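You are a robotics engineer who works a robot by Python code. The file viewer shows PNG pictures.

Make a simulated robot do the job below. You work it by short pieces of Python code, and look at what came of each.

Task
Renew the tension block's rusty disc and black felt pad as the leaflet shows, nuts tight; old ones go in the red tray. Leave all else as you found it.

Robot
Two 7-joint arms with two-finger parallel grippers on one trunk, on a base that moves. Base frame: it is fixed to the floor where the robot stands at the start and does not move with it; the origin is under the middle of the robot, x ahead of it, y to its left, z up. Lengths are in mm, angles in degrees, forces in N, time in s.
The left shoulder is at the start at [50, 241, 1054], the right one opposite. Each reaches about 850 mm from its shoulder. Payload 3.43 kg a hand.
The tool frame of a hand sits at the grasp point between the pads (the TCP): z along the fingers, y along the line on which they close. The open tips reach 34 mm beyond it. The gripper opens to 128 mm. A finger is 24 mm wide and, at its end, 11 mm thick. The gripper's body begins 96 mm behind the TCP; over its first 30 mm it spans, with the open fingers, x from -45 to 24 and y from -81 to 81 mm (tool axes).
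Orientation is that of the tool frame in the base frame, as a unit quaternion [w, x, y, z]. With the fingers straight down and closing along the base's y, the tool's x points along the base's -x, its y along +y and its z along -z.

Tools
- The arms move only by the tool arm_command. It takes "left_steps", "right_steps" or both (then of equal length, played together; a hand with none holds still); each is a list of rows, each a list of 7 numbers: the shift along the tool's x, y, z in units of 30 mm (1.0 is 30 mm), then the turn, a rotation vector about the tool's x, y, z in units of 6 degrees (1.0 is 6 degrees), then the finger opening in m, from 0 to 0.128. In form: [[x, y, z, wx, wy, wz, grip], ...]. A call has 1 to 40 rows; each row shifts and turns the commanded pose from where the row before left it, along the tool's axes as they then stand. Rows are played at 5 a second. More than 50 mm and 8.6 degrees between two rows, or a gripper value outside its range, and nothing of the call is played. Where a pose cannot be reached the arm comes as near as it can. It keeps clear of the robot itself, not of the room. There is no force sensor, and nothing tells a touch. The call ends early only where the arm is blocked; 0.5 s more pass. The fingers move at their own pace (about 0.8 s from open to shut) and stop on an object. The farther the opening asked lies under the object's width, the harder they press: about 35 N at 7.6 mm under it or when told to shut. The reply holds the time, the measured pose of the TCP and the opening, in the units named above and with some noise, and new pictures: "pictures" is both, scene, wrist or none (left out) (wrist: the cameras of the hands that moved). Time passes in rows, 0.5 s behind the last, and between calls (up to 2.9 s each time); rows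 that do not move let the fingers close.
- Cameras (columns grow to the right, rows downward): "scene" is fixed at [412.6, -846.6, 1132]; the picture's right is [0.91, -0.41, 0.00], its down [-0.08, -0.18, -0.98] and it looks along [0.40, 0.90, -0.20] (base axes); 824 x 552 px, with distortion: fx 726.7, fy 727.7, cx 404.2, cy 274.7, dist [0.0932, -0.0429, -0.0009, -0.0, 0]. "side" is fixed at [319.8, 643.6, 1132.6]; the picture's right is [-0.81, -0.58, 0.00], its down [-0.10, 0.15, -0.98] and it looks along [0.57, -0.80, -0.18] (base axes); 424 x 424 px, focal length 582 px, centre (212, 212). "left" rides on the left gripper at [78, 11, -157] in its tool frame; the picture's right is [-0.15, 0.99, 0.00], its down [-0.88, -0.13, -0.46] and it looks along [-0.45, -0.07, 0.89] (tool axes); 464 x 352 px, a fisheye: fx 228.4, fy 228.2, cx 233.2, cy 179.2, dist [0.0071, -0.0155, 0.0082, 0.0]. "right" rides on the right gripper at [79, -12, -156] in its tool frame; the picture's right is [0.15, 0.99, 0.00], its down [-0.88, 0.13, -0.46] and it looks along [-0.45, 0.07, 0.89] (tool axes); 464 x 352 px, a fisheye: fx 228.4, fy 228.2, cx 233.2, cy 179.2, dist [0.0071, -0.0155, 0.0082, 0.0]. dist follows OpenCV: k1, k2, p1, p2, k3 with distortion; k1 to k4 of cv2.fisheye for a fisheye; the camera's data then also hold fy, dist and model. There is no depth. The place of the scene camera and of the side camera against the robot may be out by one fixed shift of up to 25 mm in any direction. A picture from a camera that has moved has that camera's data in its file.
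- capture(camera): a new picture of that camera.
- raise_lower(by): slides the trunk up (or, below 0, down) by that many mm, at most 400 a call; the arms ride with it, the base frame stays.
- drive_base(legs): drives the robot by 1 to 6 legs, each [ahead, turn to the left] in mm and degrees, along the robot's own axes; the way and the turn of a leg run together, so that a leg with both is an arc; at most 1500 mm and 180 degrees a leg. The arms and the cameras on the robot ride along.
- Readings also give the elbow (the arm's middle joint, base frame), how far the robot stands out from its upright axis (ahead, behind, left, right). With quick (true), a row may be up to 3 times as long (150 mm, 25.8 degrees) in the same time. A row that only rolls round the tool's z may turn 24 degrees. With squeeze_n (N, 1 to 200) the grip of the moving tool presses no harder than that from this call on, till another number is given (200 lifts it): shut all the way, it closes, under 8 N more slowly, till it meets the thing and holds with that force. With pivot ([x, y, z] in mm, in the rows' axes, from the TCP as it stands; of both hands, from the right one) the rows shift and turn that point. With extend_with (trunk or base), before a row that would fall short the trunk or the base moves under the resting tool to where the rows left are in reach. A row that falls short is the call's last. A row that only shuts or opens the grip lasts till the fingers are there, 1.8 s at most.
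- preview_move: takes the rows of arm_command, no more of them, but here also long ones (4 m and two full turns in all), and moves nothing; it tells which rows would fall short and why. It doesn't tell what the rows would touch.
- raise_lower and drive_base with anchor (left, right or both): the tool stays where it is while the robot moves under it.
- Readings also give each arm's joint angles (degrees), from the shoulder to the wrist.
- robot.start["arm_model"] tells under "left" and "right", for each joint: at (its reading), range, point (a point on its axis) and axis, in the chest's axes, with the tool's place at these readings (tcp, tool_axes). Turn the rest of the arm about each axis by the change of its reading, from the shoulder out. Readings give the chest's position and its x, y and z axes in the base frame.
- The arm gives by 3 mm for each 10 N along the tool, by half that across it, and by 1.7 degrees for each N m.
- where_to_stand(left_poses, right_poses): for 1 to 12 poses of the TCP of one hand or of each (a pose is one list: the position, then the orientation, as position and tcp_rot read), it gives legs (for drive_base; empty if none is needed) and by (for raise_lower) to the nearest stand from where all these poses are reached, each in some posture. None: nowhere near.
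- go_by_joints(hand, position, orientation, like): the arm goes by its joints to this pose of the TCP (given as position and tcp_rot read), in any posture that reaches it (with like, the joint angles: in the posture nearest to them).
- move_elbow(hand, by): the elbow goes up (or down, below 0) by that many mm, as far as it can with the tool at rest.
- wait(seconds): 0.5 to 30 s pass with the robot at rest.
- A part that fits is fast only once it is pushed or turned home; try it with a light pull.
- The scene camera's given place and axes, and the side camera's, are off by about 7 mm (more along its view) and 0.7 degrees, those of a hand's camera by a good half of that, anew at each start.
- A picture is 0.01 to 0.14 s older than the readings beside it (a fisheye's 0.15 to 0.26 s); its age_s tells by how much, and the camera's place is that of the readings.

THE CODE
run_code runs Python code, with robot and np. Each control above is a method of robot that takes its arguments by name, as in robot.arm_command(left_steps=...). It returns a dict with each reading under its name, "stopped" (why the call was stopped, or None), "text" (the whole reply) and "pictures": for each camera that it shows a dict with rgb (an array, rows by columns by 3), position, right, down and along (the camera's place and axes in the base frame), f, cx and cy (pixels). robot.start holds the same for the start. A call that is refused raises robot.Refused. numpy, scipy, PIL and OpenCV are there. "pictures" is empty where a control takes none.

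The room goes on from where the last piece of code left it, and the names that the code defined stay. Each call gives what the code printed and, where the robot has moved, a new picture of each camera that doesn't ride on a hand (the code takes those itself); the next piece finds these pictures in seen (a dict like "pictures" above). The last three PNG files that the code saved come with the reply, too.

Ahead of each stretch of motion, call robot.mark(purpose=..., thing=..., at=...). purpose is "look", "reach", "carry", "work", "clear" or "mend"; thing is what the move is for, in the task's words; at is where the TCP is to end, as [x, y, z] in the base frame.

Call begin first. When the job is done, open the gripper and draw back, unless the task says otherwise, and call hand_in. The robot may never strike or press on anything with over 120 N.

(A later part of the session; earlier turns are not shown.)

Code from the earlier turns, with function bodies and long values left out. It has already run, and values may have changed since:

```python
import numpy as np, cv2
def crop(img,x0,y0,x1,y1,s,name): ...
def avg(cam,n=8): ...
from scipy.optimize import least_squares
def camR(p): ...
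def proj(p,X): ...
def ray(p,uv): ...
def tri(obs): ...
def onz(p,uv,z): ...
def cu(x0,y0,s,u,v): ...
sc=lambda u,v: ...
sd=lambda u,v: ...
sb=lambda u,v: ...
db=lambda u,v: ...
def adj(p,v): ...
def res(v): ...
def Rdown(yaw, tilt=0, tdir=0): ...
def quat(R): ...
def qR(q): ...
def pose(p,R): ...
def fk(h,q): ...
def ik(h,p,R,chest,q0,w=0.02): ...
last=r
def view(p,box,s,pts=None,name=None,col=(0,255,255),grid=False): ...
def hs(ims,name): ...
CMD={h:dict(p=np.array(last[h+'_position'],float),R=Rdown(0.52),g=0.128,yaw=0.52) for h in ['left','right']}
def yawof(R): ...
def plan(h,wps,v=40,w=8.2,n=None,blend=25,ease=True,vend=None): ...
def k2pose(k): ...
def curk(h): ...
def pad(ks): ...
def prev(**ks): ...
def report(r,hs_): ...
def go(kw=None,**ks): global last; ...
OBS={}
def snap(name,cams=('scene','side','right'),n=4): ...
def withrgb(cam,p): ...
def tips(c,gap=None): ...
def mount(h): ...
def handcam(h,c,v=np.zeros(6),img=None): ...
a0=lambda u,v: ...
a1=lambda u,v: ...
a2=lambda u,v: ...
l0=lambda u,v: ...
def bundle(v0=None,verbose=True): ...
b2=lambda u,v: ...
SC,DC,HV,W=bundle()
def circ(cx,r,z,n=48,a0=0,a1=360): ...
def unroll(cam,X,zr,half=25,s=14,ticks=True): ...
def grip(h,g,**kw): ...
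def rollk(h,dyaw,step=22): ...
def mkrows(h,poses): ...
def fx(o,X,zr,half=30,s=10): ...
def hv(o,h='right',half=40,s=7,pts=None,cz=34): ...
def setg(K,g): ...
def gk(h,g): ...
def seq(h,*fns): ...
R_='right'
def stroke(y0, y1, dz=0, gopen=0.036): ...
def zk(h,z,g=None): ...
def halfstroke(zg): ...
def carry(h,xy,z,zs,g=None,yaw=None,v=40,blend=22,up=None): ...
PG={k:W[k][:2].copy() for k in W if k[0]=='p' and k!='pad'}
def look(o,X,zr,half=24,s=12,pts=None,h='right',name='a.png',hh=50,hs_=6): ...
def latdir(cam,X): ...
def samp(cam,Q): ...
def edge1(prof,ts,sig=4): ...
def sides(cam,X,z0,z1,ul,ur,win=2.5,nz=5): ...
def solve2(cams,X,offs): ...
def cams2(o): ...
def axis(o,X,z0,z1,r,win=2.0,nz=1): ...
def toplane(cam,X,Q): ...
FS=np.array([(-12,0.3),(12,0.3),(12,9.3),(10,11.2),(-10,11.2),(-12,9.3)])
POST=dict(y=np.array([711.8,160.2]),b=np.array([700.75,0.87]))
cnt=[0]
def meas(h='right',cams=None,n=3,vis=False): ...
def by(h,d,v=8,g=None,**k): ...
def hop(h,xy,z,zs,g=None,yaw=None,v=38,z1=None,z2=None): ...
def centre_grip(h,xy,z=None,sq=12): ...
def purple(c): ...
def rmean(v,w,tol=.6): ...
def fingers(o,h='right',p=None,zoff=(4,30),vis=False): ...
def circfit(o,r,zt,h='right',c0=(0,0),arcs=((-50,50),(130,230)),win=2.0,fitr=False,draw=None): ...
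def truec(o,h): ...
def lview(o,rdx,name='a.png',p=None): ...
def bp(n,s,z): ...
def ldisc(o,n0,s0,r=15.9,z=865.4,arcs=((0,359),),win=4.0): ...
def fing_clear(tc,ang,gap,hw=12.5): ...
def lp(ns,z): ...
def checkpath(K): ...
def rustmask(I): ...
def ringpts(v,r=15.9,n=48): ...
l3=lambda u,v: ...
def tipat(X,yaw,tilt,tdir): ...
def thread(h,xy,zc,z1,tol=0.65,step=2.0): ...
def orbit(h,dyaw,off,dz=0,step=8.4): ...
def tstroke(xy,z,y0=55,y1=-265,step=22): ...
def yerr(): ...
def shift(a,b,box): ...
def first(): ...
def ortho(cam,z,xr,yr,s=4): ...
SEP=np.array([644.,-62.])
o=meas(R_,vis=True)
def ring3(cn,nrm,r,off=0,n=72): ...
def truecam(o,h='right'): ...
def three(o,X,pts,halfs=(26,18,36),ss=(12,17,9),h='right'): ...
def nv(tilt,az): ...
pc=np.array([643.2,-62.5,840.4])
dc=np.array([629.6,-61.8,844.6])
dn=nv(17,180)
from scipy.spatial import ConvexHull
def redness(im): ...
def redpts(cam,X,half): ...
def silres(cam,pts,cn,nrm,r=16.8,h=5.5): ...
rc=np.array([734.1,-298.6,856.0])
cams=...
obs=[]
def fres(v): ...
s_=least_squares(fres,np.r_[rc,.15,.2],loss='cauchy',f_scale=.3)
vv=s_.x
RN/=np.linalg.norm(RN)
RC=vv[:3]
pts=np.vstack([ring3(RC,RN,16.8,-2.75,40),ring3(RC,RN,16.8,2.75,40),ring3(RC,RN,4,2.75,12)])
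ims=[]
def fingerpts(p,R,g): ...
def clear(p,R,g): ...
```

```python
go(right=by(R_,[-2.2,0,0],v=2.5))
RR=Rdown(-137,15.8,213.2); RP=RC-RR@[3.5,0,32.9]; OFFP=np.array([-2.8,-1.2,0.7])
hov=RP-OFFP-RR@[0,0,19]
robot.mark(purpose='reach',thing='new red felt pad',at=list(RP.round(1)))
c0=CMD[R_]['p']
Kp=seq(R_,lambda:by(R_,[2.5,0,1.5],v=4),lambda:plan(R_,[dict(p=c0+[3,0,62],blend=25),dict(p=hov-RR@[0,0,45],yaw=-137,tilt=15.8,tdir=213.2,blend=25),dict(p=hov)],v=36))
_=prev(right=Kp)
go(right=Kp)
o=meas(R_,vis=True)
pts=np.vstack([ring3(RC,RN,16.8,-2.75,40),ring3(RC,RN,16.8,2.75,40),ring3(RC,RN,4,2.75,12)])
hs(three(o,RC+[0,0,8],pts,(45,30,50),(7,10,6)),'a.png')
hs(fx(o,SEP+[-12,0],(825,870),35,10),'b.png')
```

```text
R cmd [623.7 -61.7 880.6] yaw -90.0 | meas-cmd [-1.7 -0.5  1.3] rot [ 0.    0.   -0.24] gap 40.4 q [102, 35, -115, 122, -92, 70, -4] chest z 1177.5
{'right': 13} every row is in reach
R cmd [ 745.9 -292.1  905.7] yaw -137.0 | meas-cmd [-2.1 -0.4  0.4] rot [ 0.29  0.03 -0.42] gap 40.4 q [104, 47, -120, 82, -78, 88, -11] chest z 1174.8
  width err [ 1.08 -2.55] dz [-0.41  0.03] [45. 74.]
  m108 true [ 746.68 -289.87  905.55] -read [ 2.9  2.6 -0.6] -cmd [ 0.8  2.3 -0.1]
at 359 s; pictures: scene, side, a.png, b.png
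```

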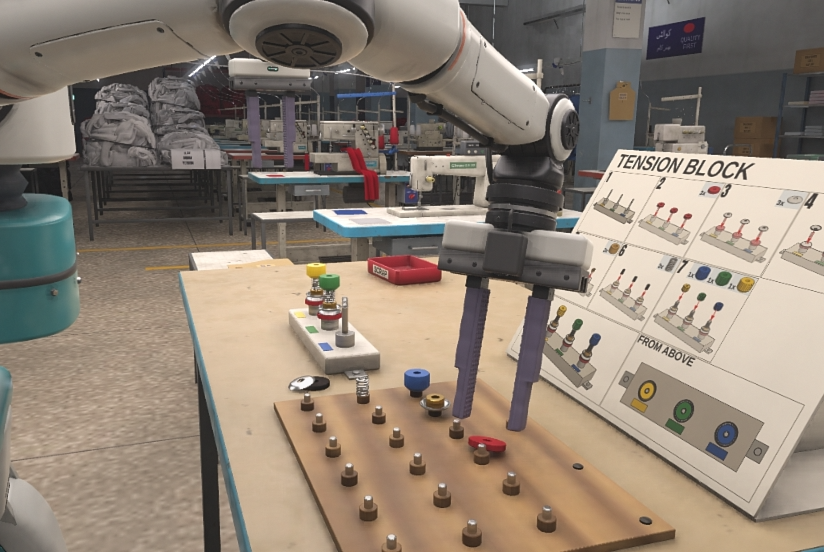

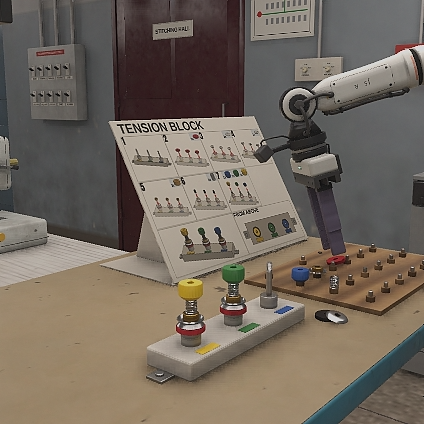

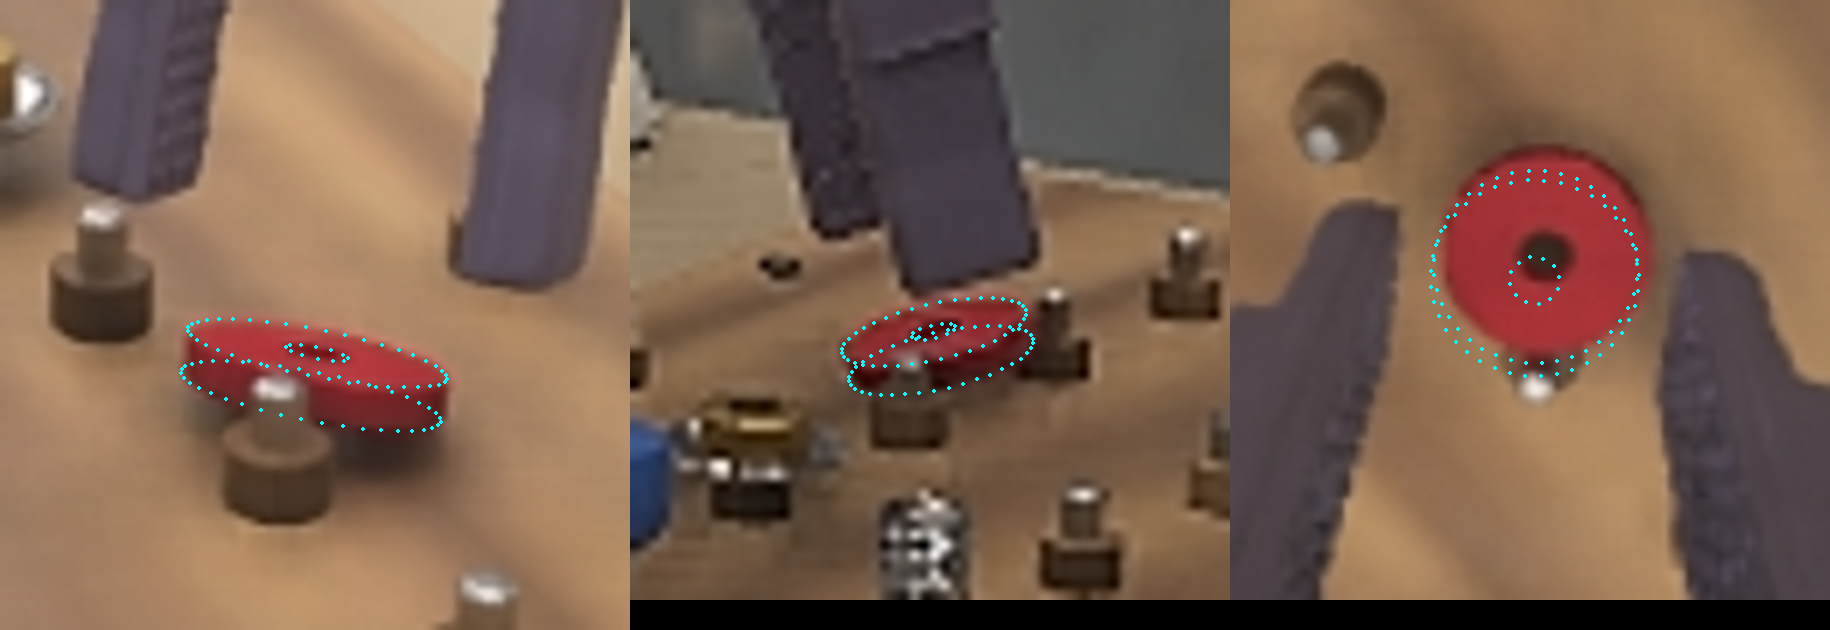

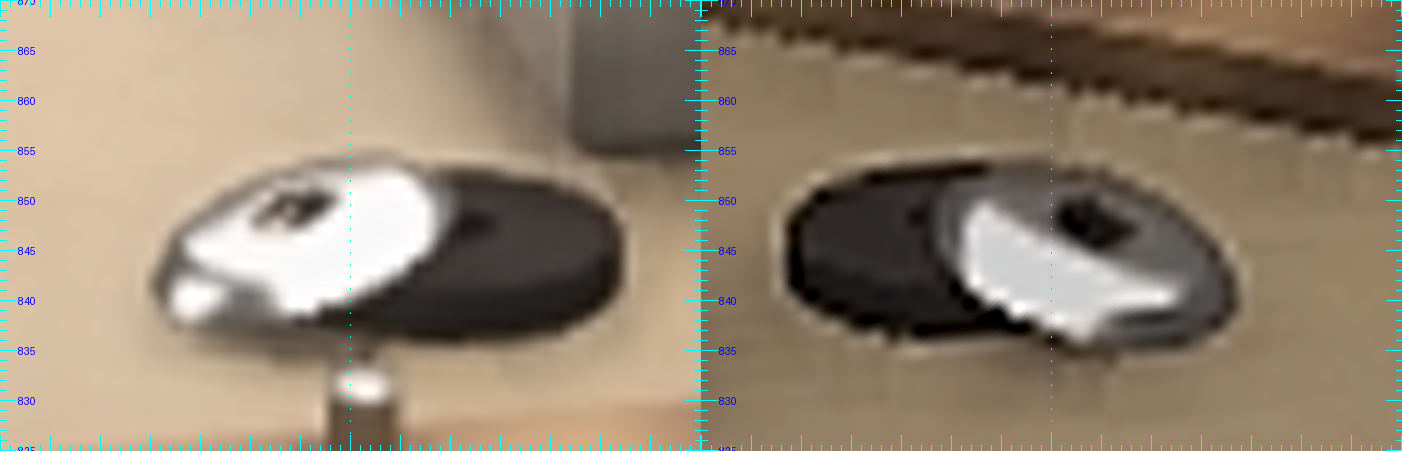

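```python
def tipoutline(p,R,g,zs=(34,20,5)):
    poly=np.array(FS,float); ed=np.vstack([np.linspace(poly[k],poly[(k+1)%len(poly)],5) for k in range(len(poly))]); out=[]
    for s in (-1,1):
        out.append(p+np.c_[ed[:,0],s*(g/2+ed[:,1]),np.full(len(ed),34.)]@R.T)
        for z in np.arange(30,-1,-4.): out.append(p+np.c_[poly[:,0],s*(g/2+poly[:,1]),np.full(len(poly),z)]@R.T)
    return np.vstack(out)
def padfix(o,cn,nr):
    p0=np.array(o['read']['right_position'])+[1.0,.9,1.1]; o['true']=p0; rp=redpts(truecam(o),cn,34)
    def f(v):
        o['true']=p0+v; return np.r_[silres(truecam(o),rp,cn,nr),v[2]*3]
    s=least_squares(f,np.zeros(3),loss='cauchy',f_scale=.3,diff_step=None).x; o['true']=p0+s; return p0,s
p0,sx=padfix(o,RC,RN); print(p0,sx,o['true'],'want',(RP-RR@[0,0,19]).round(1))
Rm=qR(o['read']['right_tcp_rot']); print('pad in tool',(Rm.T@(RC-o['true'])).round(2))
hs(three(o,RC+[0,0,12],np.vstack([pts,tipoutline(o['true'],Rm,40.4)]),(45,30,50),(7,10,6)),'a.png')
```

```text
[ 744.8 -291.6  907.2] [-1.32949643  0.36136192  0.84407371] [ 743.47050357 -291.23863808  908.04407371] want [ 743.1 -293.3  906.4]
pad in tool [ 2.1   1.66 53.9 ]
at 359 s; pictures: a.png
```

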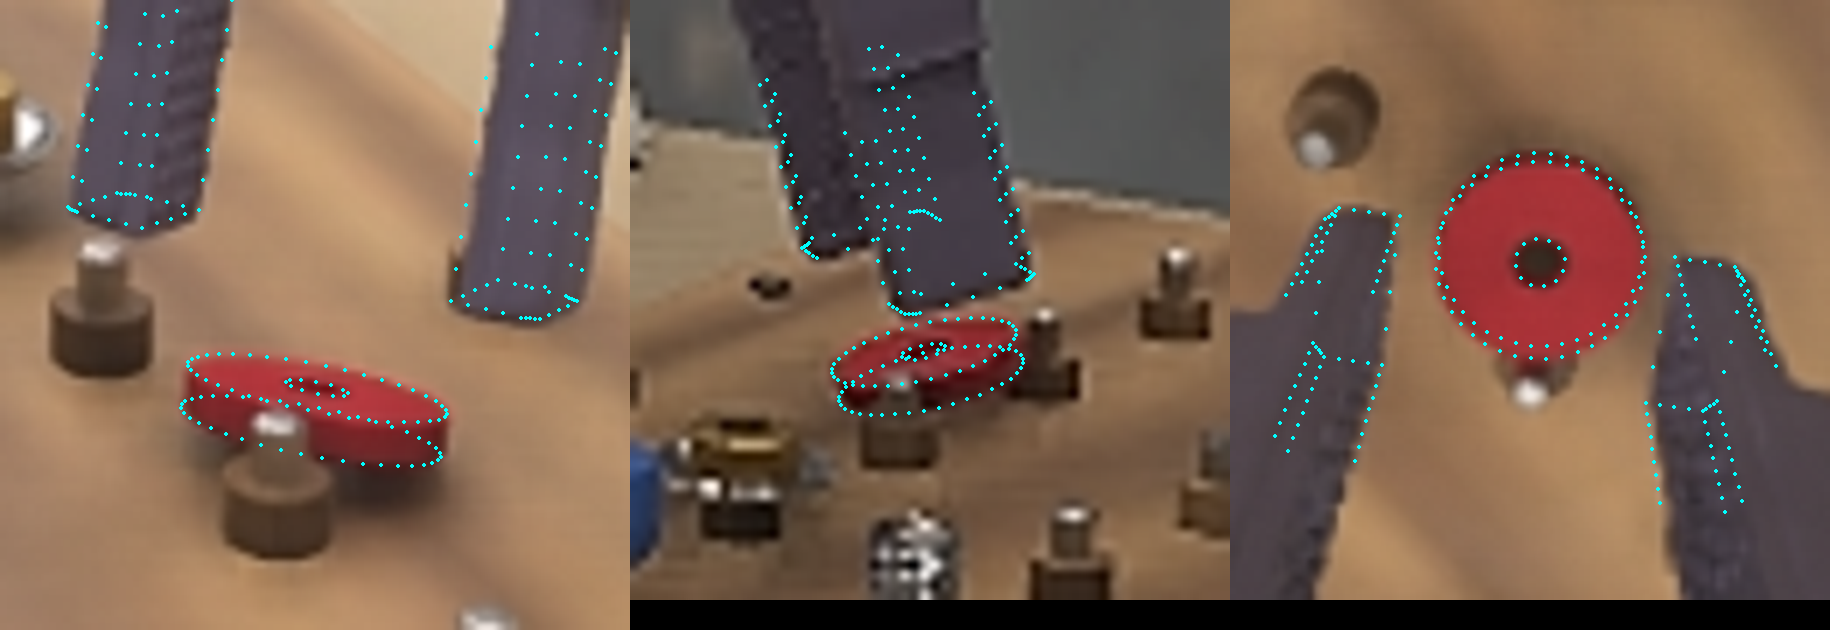

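```python
tr=np.array([743.9,-291.5,907.1])
go(right=by(R_,RP-tr,v=7))
cnt[0]+=1; o=snap(f'm{cnt[0]}')
p0,sx=padfix(o,RC,RN); print(p0,sx,o['true'],'want',RP.round(1))
Rm=qR(o['read']['right_tcp_rot']); print('pad in tool',(Rm.T@(RC-o['true'])).round(2))
hs(three(o,RC+[0,0,5],np.vstack([pts,tipoutline(o['true'],Rm,40.4)]),(45,30,50),(7,10,6)),'a.png')
```

```text
R cmd [ 740.7 -296.8  886.7] yaw -137.0 | meas-cmd [-4.3 -2.2 -0.7] rot [ 0.22 -0.12 -0.4 ] gap 40.4 q [102, 48, -120, 83, -79, 86, -11] chest z 1174.8
[ 737.4 -298.1  887.1] [0.64983156 1.42646084 0.66342849] [ 738.04983156 -296.67353916  887.76342849] want [ 738.7 -296.2  888.1]
pad in tool [ 4.08  0.17 32.36]
at 361 s; pictures: scene, side, a.png
```

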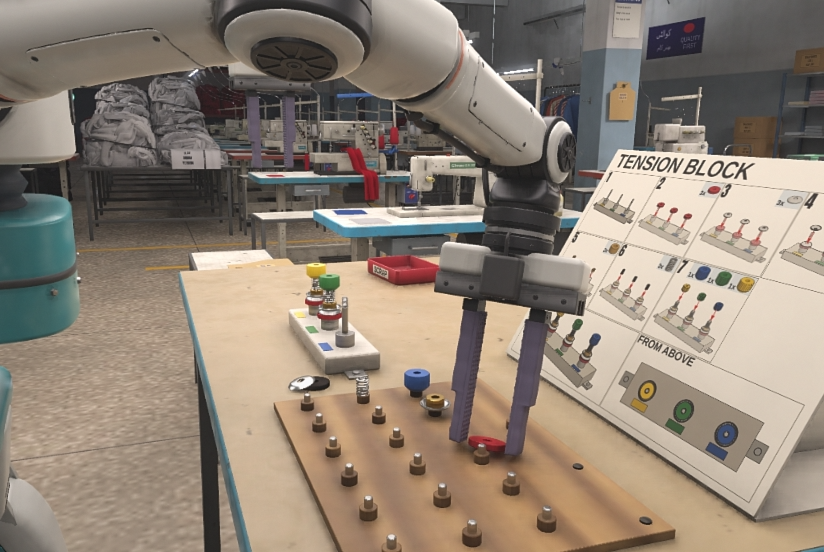

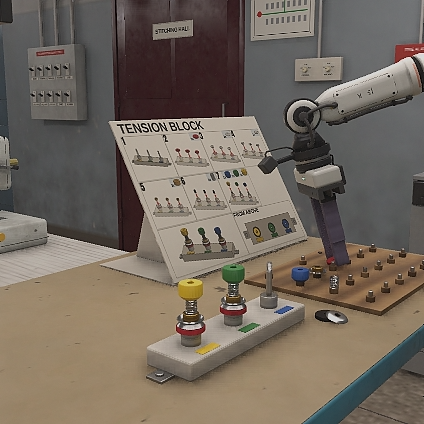

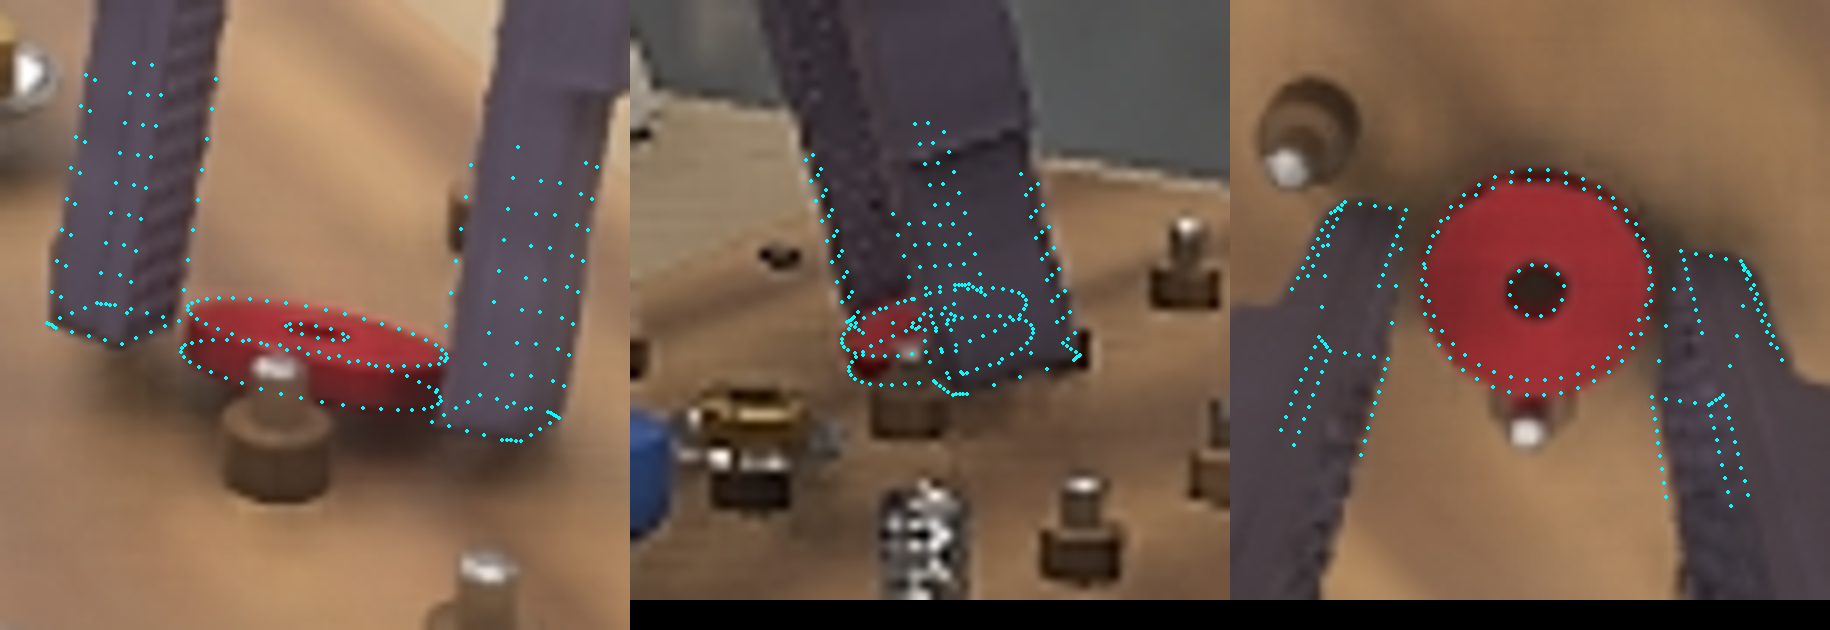

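```python
go(dict(squeeze_n=7),right=gk(R_,0.0))
tgt=np.array(POST['b'][:2])-(Rdown(-85)@[4.1,0,0])[:2]+[1.5,0.8]
robot.mark(purpose='carry',thing='new red felt pad',at=[*tgt,915])
if 31<last['right_finger_gap']<36:
    c0=CMD[R_]['p']
    go(right=seq(R_,lambda:by(R_,-RR@[0,0,12],v=6),lambda:plan(R_,[dict(p=c0-RR@[0,0,60],blend=25),dict(p=[tgt[0]+8,tgt[1]-60,985],yaw=-85,tilt=0,blend=30),dict(p=[*tgt,985],blend=12),dict(p=[*tgt,966.5])],v=32)))
o=meas(R_,vis=True)
print(circfit(o,16.8,29.6,R_,c0=(4,0),fitr=True))
hs(fx(o,POST['b'],(900,960),35,9)+[hv(o,half=40,s=7)],'a.png')
```

```text
R cmd [ 740.7 -296.8  886.7] yaw -137.0 | meas-cmd [-4.3 -2.3 -0.9] rot [ 0.22 -0.12 -0.4 ] gap 32.4 q [102, 48, -120, 83, -79, 86, -11] chest z 1174.8
R cmd [702.6  -2.4 966.5] yaw -85.0 | meas-cmd [-2.3 -0.6  1.6] rot [-0.07 -0.25 -0.46] gap 32.4 q [107, 23, -106, 100, -76, 79, -20] chest z 1175.4
  width err [0.63 0.55] dz [-0.15  0.15] [73. 60.]
  m110 true [702.12  -2.21 967.55] -read [ 1.8  0.8 -0.5] -cmd [-0.5  0.2  1.1]
(array([ 4.79, -0.12]), 17.55, 0.13)
at 365 s; pictures: scene, side, a.png
```

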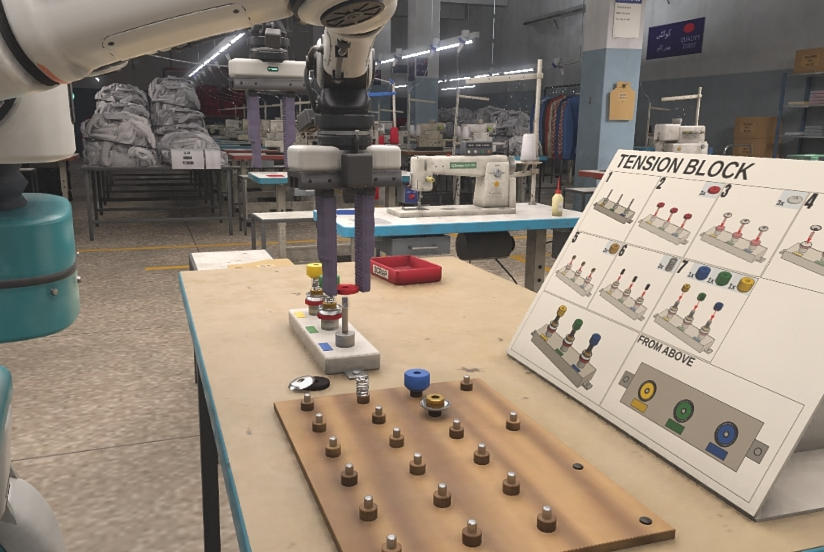

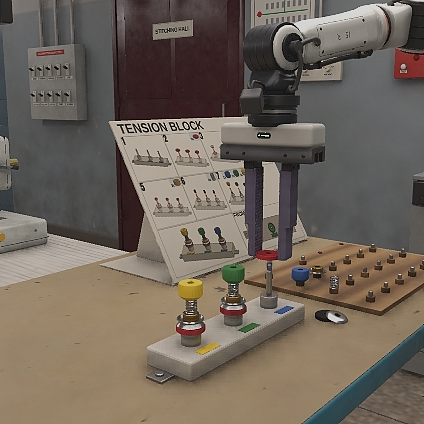

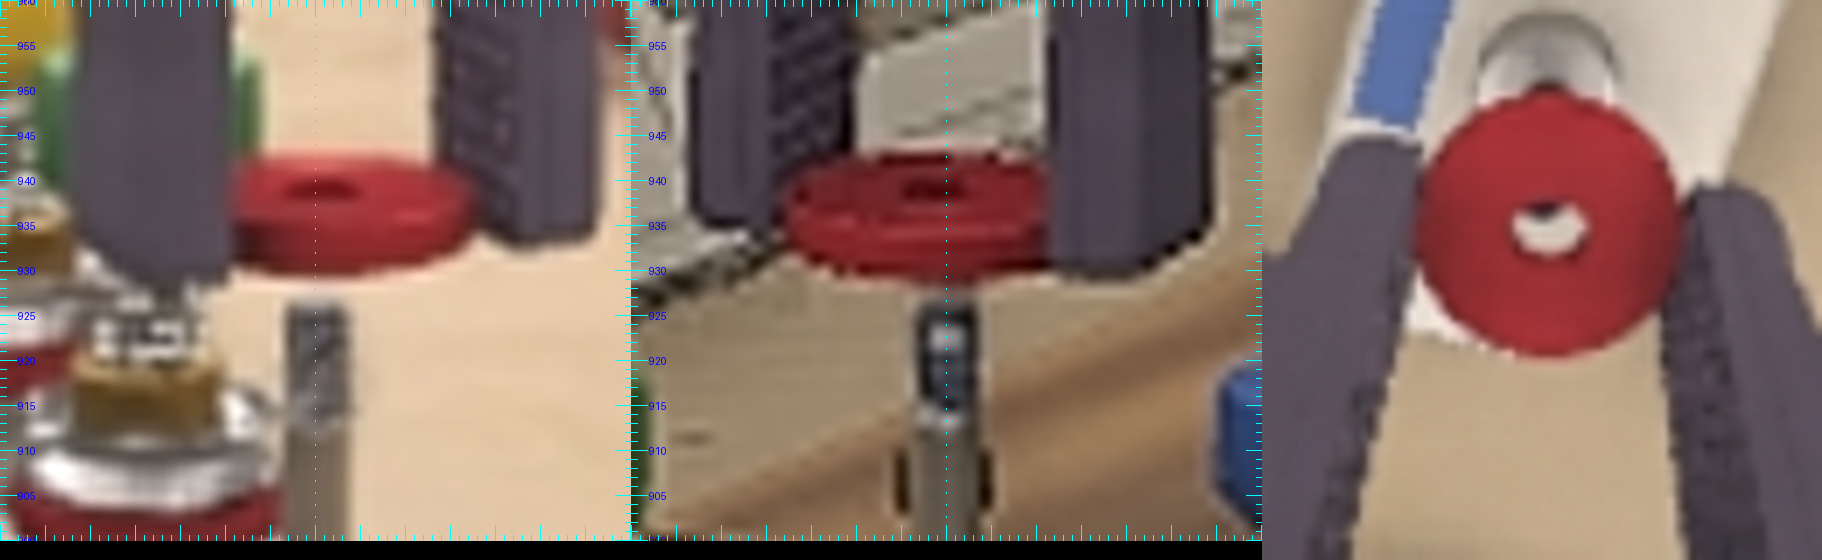

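```python
PT=np.array(POST['b'][:2])-[-0.3,4.05]
o=thread(R_,PT,960.3,950.0)
print(circfit(o,16.8,28.5,R_,c0=(4,0),fitr=True))
hs(fx(o,POST['b'],(890,950),35,9)+[hv(o,half=40,s=7)],'a.png')
```

```text
R cmd [701.5  -3.4 963.5] yaw -85.0 | meas-cmd [-2.4 -0.6 -0.1] rot [-0.07 -0.25 -0.54] gap 32.4 q [107, 23, -106, 101, -76, 78, -20] chest z 1175.4
  m111 true [700.26  -3.42 964.42] -read [1.2 0.6 1. ] -cmd [-1.3 -0.   0.9]
R cmd [702.3  -3.1 960.9] yaw -85.0 | meas-cmd [-2.6 -1.7  1.4] rot [ 0.01 -0.16 -0.54] gap 32.4 q [107, 23, -106, 101, -76, 78, -20] chest z 1175.4
  m112 true [700.26  -3.6  962.47] -read [0.6 1.2 0.2] -cmd [-2.1 -0.5  1.6]
  err [0.79 0.42]
R cmd [702.9  -2.8 948.4] yaw -85.0 | meas-cmd [-2.1 -0.1 -0.7] rot [-0.08 -0.08 -0.54] gap 32.4 q [105, 23, -107, 100, -78, 77, -20] chest z 1175.4
  m113 true [701.42  -2.64 948.57] -read [0.6 0.3 0.9] -cmd [-1.5  0.2  0.2]
(array([ 5.17, -0.22]), 17.45, 0.09)
at 367 s; pictures: scene, side, a.png
```

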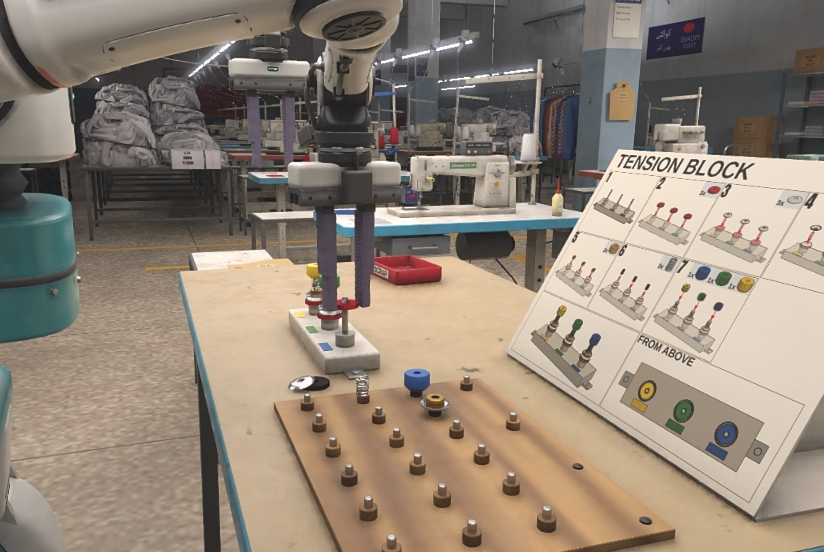

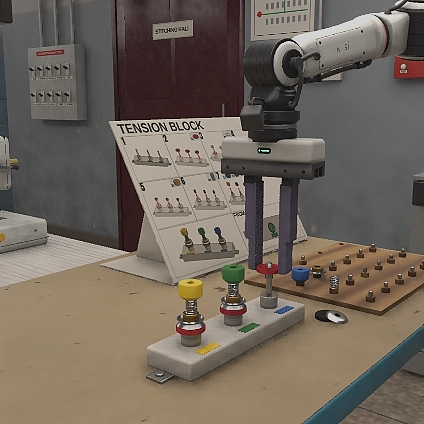

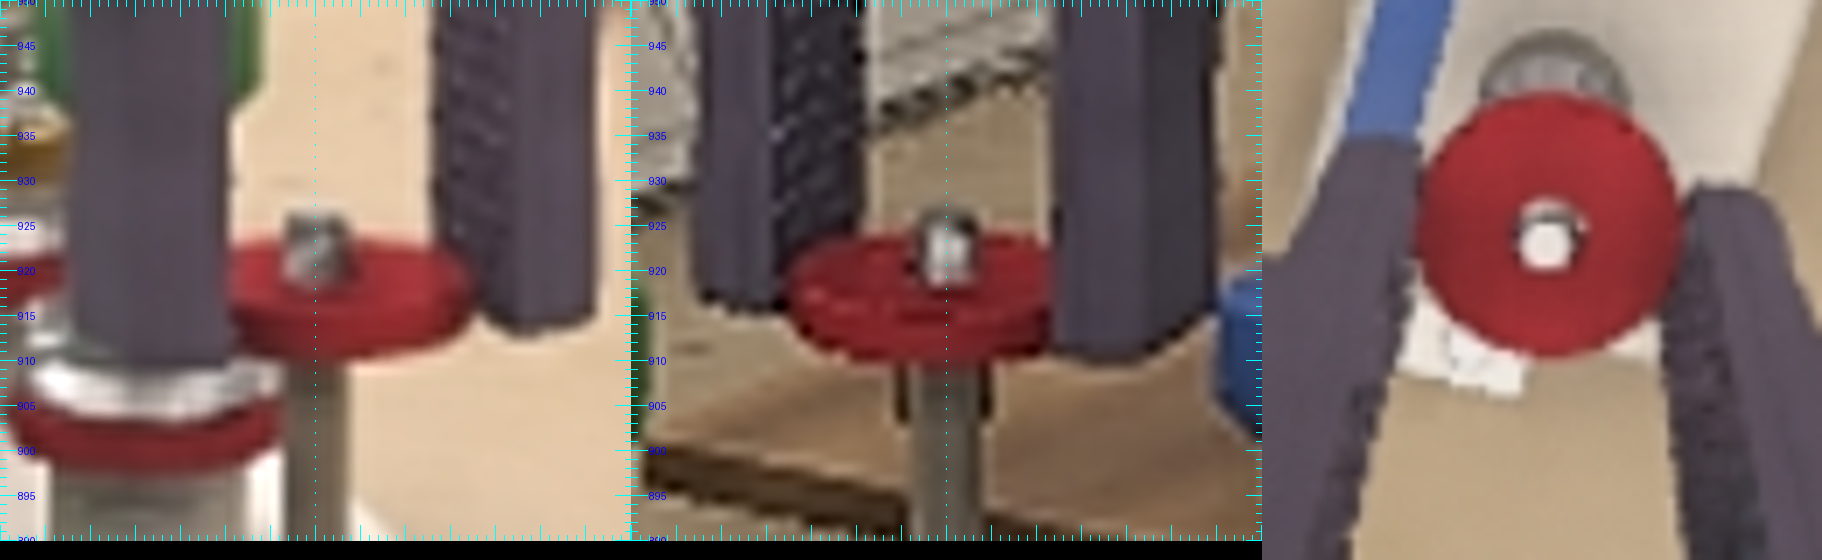

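```python
go(right=by(R_,[-0.4,-0.5,914.4-o['true'][2]],v=6))
o=meas(R_)
hs(fx(o,POST['b'],(860,935),35,8)+[hv(o,half=40,s=7)],'a.png')
pc=np.array([643.0,-61.7,840.4]); dc=np.array([627.6,-60.6,844.4]); dn=nv(16,178)
dpts=lambda pc,dc,dn:np.vstack([ring3(pc,[0,0,1],16.8,0,40),ring3(pc,[0,0,1],16.8,5.5,40),ring3(dc,dn,15.2,0,60),ring3(dc,dn,4,5,16)])
def two(o,X,pts,halfs=(26,20),ss=(16,21)):
    ims=[]
    for cam,hf,s in zip([withrgb(SC,o['scene']),withrgb(DC,o['side'])],halfs,ss):
        u,v=proj(cam,np.array(X,float))[0]; ims.append(view(cam,(u-hf,v-hf*.6,u+hf,v+hf*.6),s,pts))
    return ims
hs(two(o,[635,-62,845],dpts(pc,dc,dn)),'b.png')
```

```text
R cmd [702.5  -3.3 914.2] yaw -85.0 | meas-cmd [-1.3 -1.7 -0.7] rot [-0.07 -0.25 -0.54] gap 32.4 q [102, 22, -109, 101, -81, 74, -19] chest z 1175.5
  m114 true [700.63  -2.23 915.34] -read [-0.6  2.8  1.8] -cmd [-1.9  1.1  1.1]
at 369 s; pictures: scene, side, a.png, b.png
```

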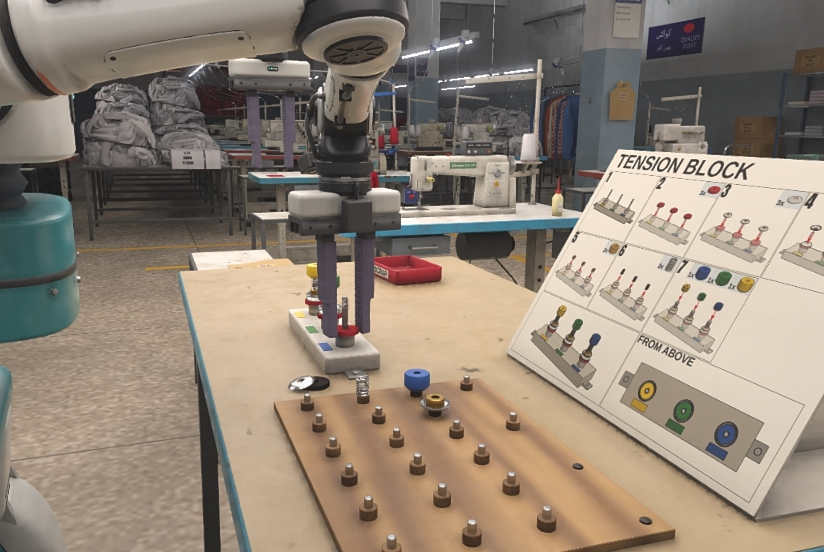

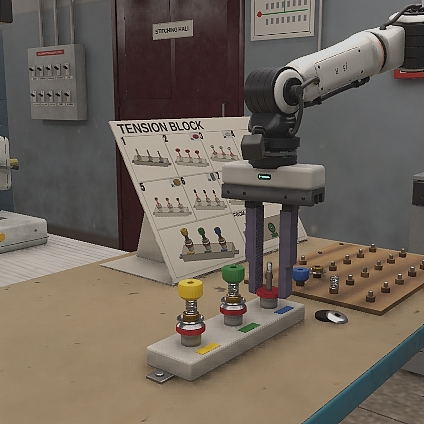

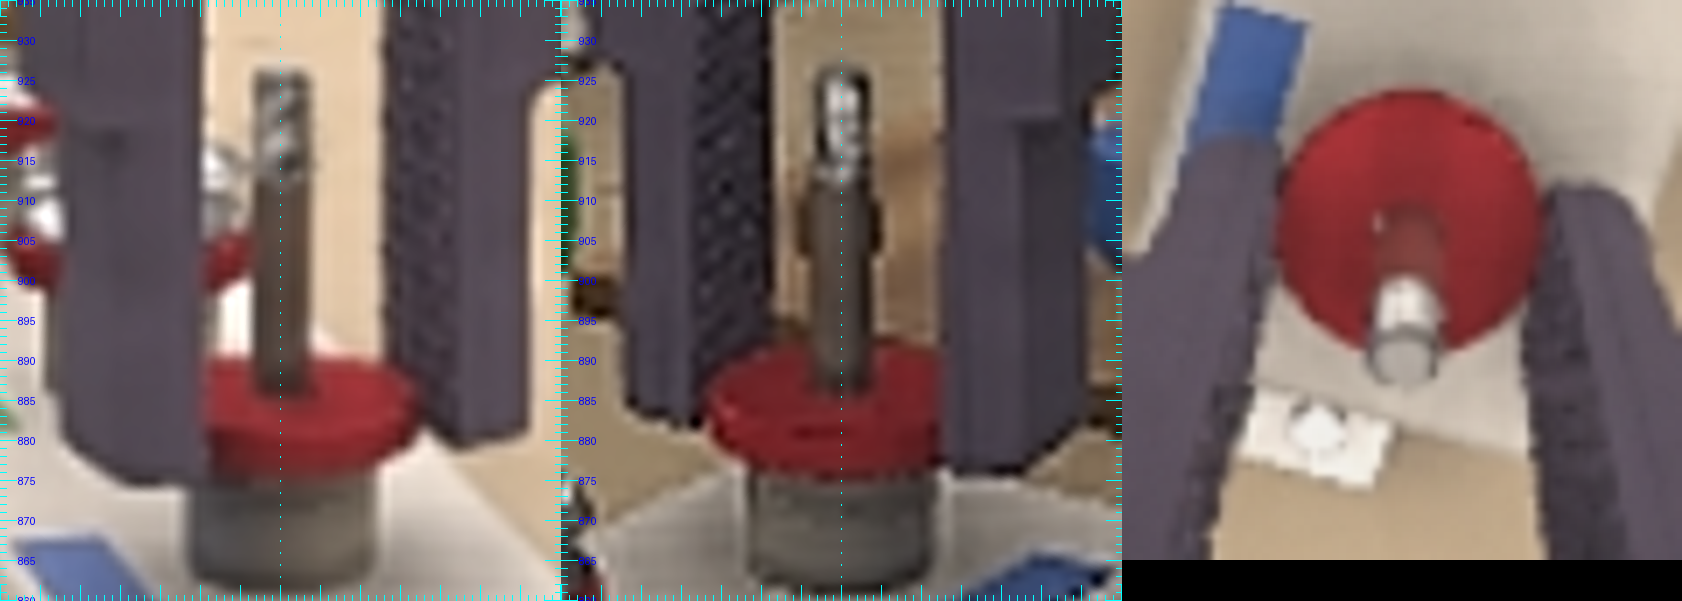

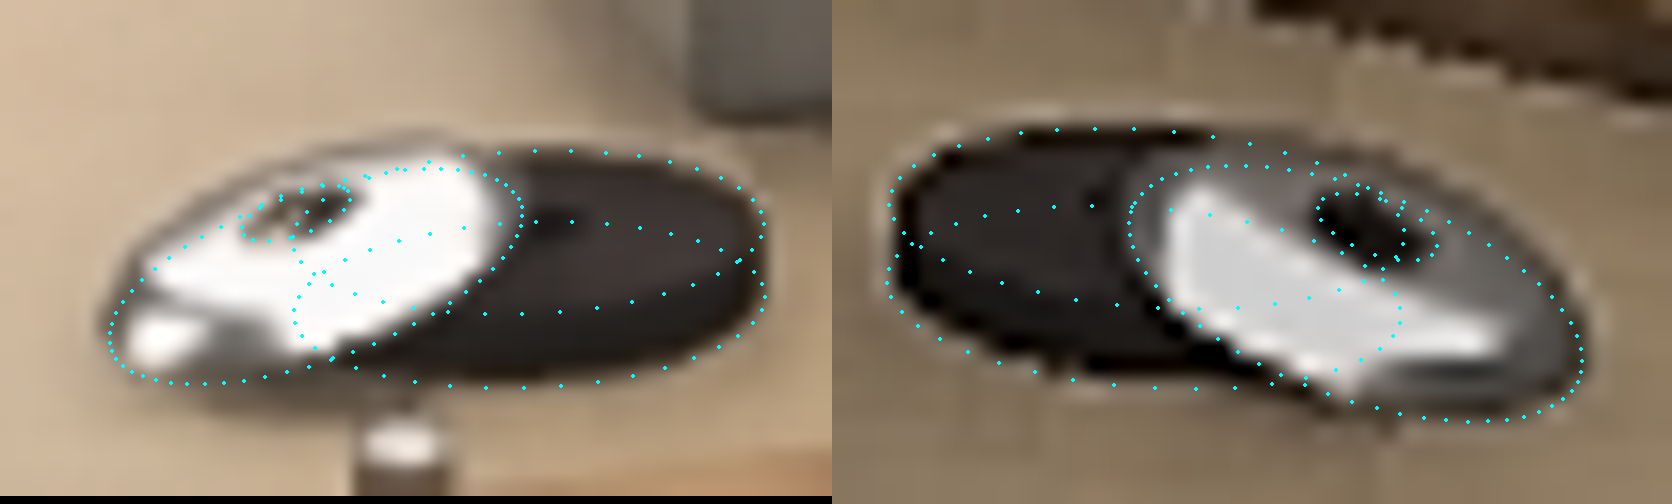

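```python
robot.mark(purpose='clear',thing='new red felt pad',at=[*CMD[R_]['p'][:2],970])
go(dict(squeeze_n=200),right=gk(R_,0.042))
DT=np.array([623.0,-60.3]); tgt=DT+[1.7,0.2]
robot.mark(purpose='reach',thing='lower disc',at=[*tgt,874.5])
c0=CMD[R_]['p']
go(right=plan(R_,[dict(p=[c0[0],c0[1],972],blend=8),dict(p=[*tgt,945],yaw=-4,blend=25),dict(p=[*tgt,878.5])],v=32))
o=meas(R_,vis=True)
Rm=qR(o['read']['right_tcp_rot'])
hs(three(o,[630,-61,848],np.vstack([dpts(pc,dc,dn),tipoutline(o['true'],Rm,42)]),(36,26,45),(9,12,7)),'a.png')
hs(fx(o,POST['b'],(860,935),30,6),'b.png')
```

```text
R cmd [702.5  -3.3 914.2] yaw -85.0 | meas-cmd [-1.4 -1.7 -0.7] rot [-0.07 -0.25 -0.54] gap 42.6 q [102, 22, -109, 101, -81, 74, -19] chest z 1175.4
R cmd [624.7 -60.1 878.5] yaw -4.0 | meas-cmd [-3.3 -1.4 -1.2] rot [ 0.12  0.23 -0.24] gap 42.6 q [98, 36, -111, 122, -93, 73, -90] chest z 1171.7
  width err [-0.33  0.35] dz [ 0.06 -0.05] [80. 65.]
  m115 true [622.51 -60.05 878.78] -read [1.1 1.5 1.5] -cmd [-2.2  0.1  0.3]
at 373 s; pictures: scene, side, a.png, b.png
```

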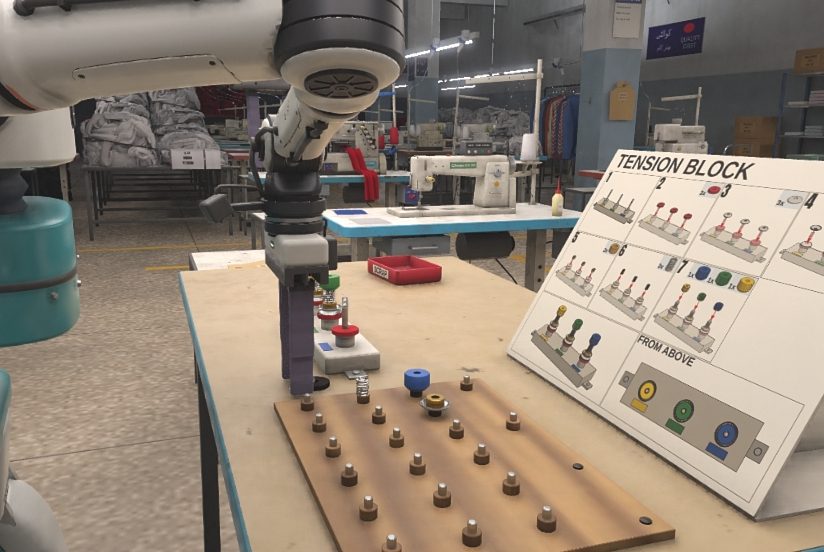

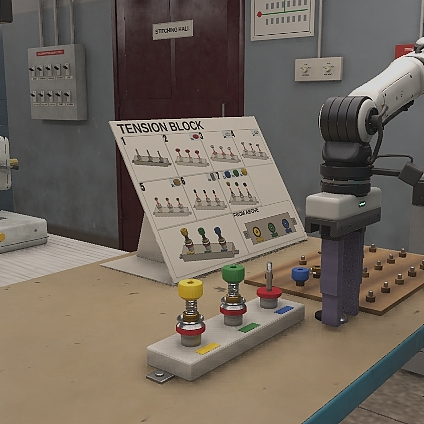

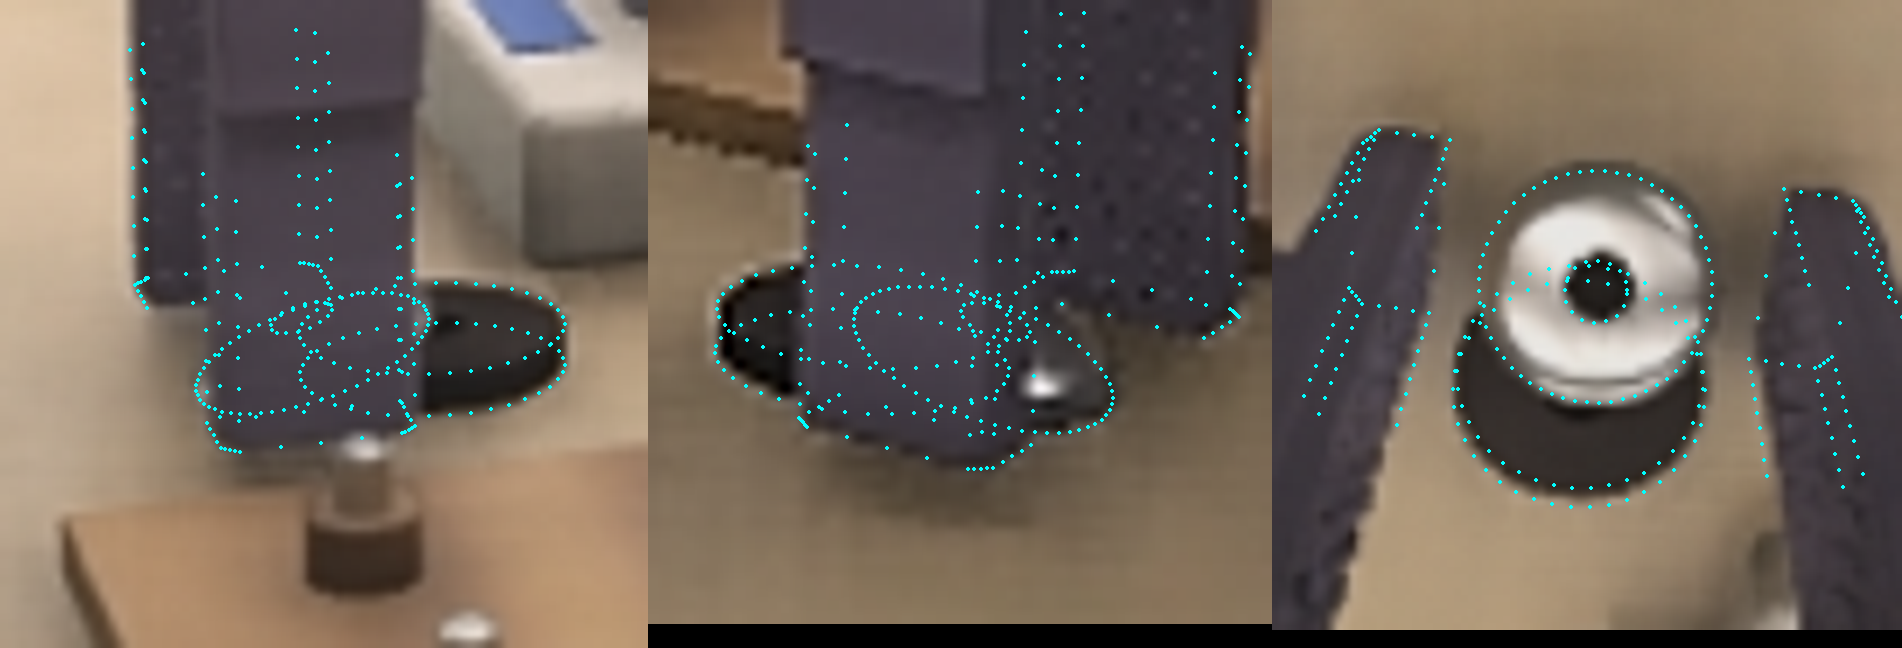

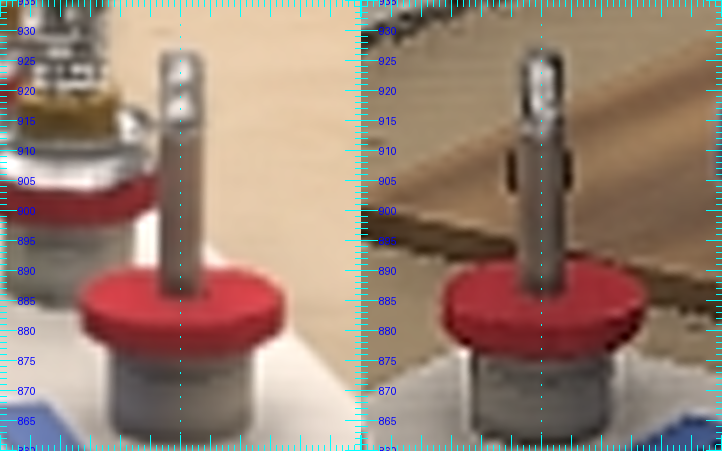

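```python
go(right=by(R_,[0.2,-0.3,-3.8],v=3))
oa=meas(R_,vis=True)
go(dict(squeeze_n=7),right=gk(R_,0.0))
o=meas(R_,vis=True)
hs([hv(oa,half=40,s=8),hv(o,half=40,s=8)],'a.png')
hs(fx(o,[630,-61],(825,870),35,10),'b.png')
```

```text
R cmd [624.9 -60.4 874.7] yaw -4.0 | meas-cmd [-2.6 -0.7 -0.4] rot [ 0.23  0.11 -0.24] gap 42.6 q [98, 36, -111, 122, -93, 72, -90] chest z 1171.7
  width err [-0.36 -0.18] dz [-0.04  0.02] [61. 76.]
  m116 true [623.34 -60.6  876.04] -read [1.  0.5 1.7] -cmd [-1.6 -0.2  1.3]
R cmd [624.9 -60.4 874.7] yaw -4.0 | meas-cmd [-2.7 -0.7 -0.5] rot [ 0.12  0.23 -0.24] gap 29.3 q [98, 36, -111, 122, -93, 72, -90] chest z 1171.7
  width err [-0.34  0.08] dz [-0.05  0.02] [70. 86.]
  m117 true [623.47 -60.72 875.97] -read [1.3 0.4 1.8] -cmd [-1.4 -0.3  1.3]
at 376 s; pictures: scene, side, a.png, b.png
```

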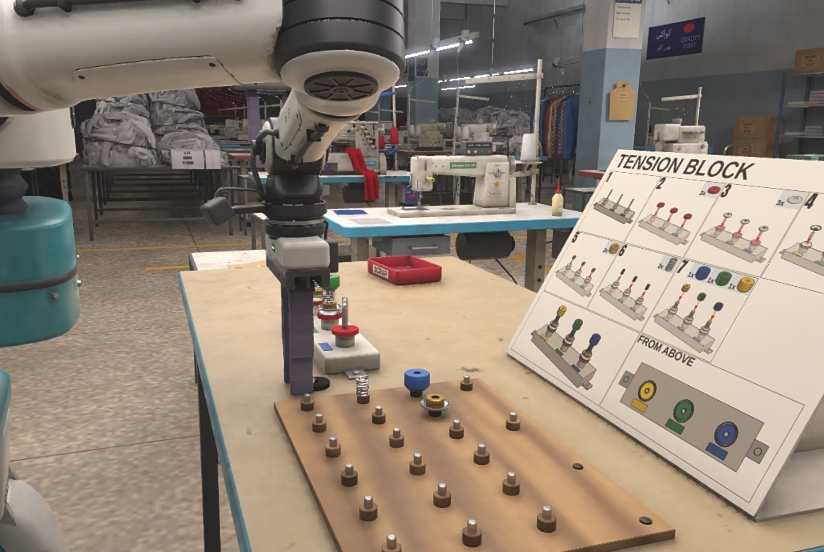

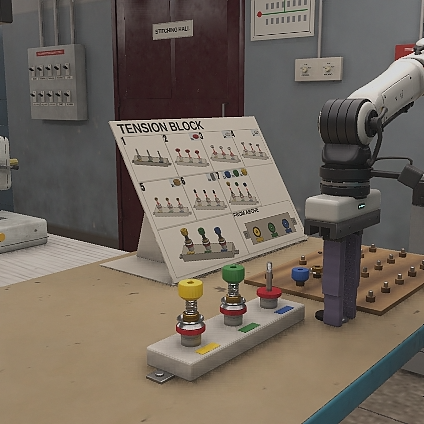

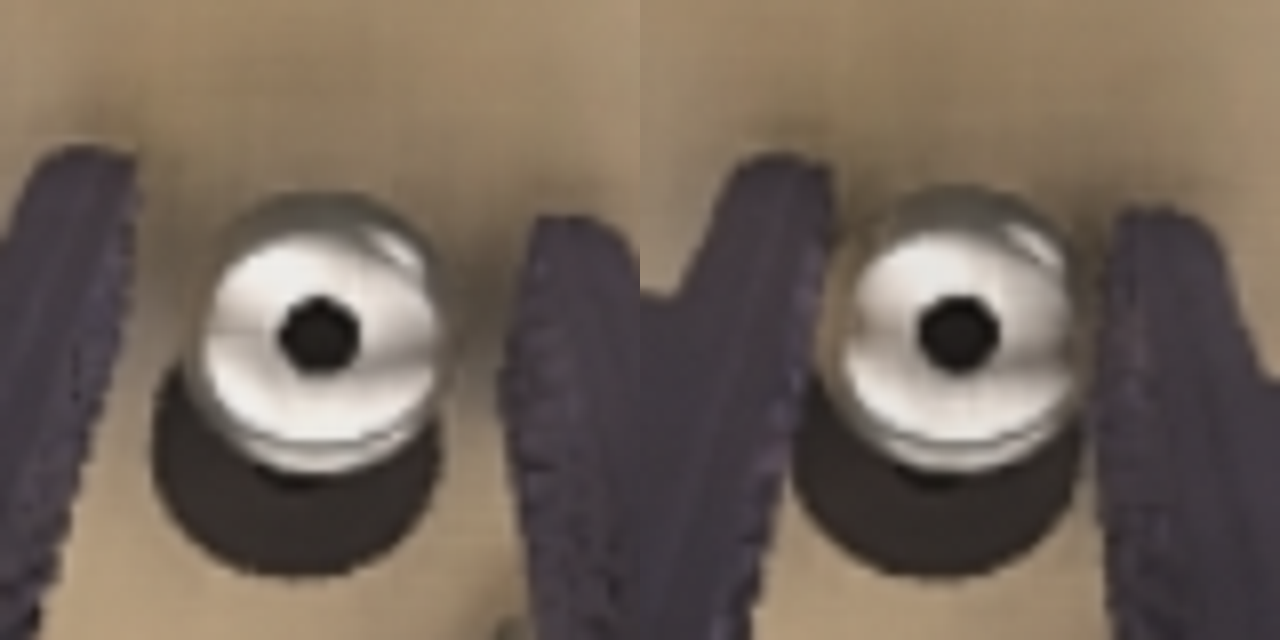

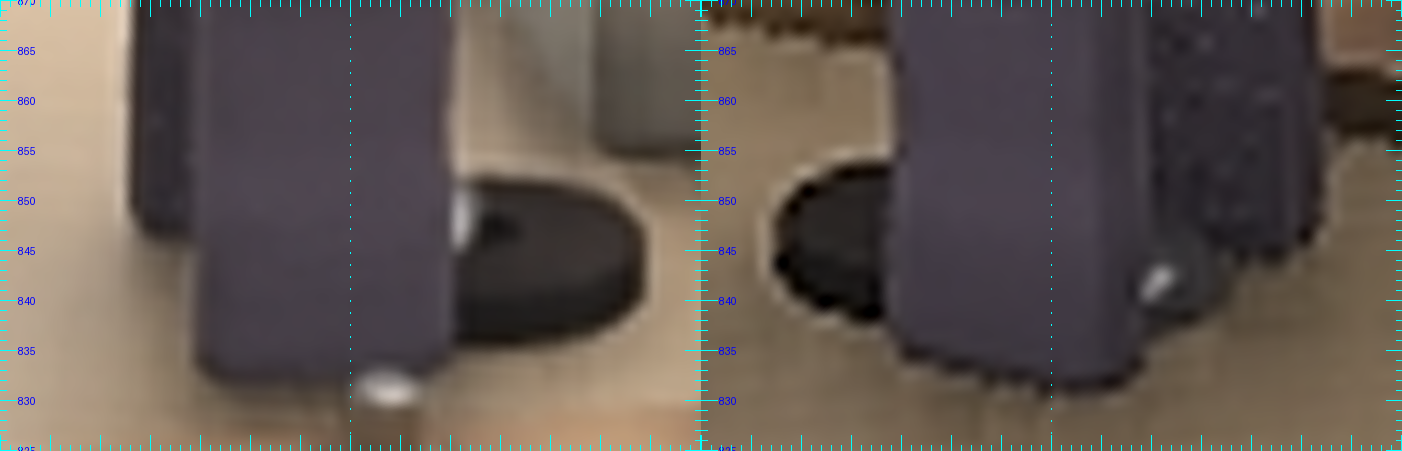

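```python
robot.mark(purpose='carry',thing='lower disc',at=[701,5,922])
go(right=by(R_,[-1.0,0,12],v=4))
o=meas(R_,vis=True)
hs([hv(OBS['m117'],half=40,s=8),hv(o,half=40,s=8)],'a.png')
hs(fx(o,[630,-61],(825,880),35,10),'b.png')
```

```text
R cmd [623.9 -60.4 886.7] yaw -4.0 | meas-cmd [-3.  -1.  -1.5] rot [ 0.23  0.11 -0.24] gap 29.2 q [99, 36, -110, 122, -91, 74, -90] chest z 1171.7
  width err [-0.26  0.25] dz [ 0.01 -0.02] [67. 30.]
  m118 true [622.19 -59.3  887.15] -read [1.3 2.1 1.9] -cmd [-1.7  1.1  0.4]
at 377 s; pictures: scene, side, a.png, b.png
```

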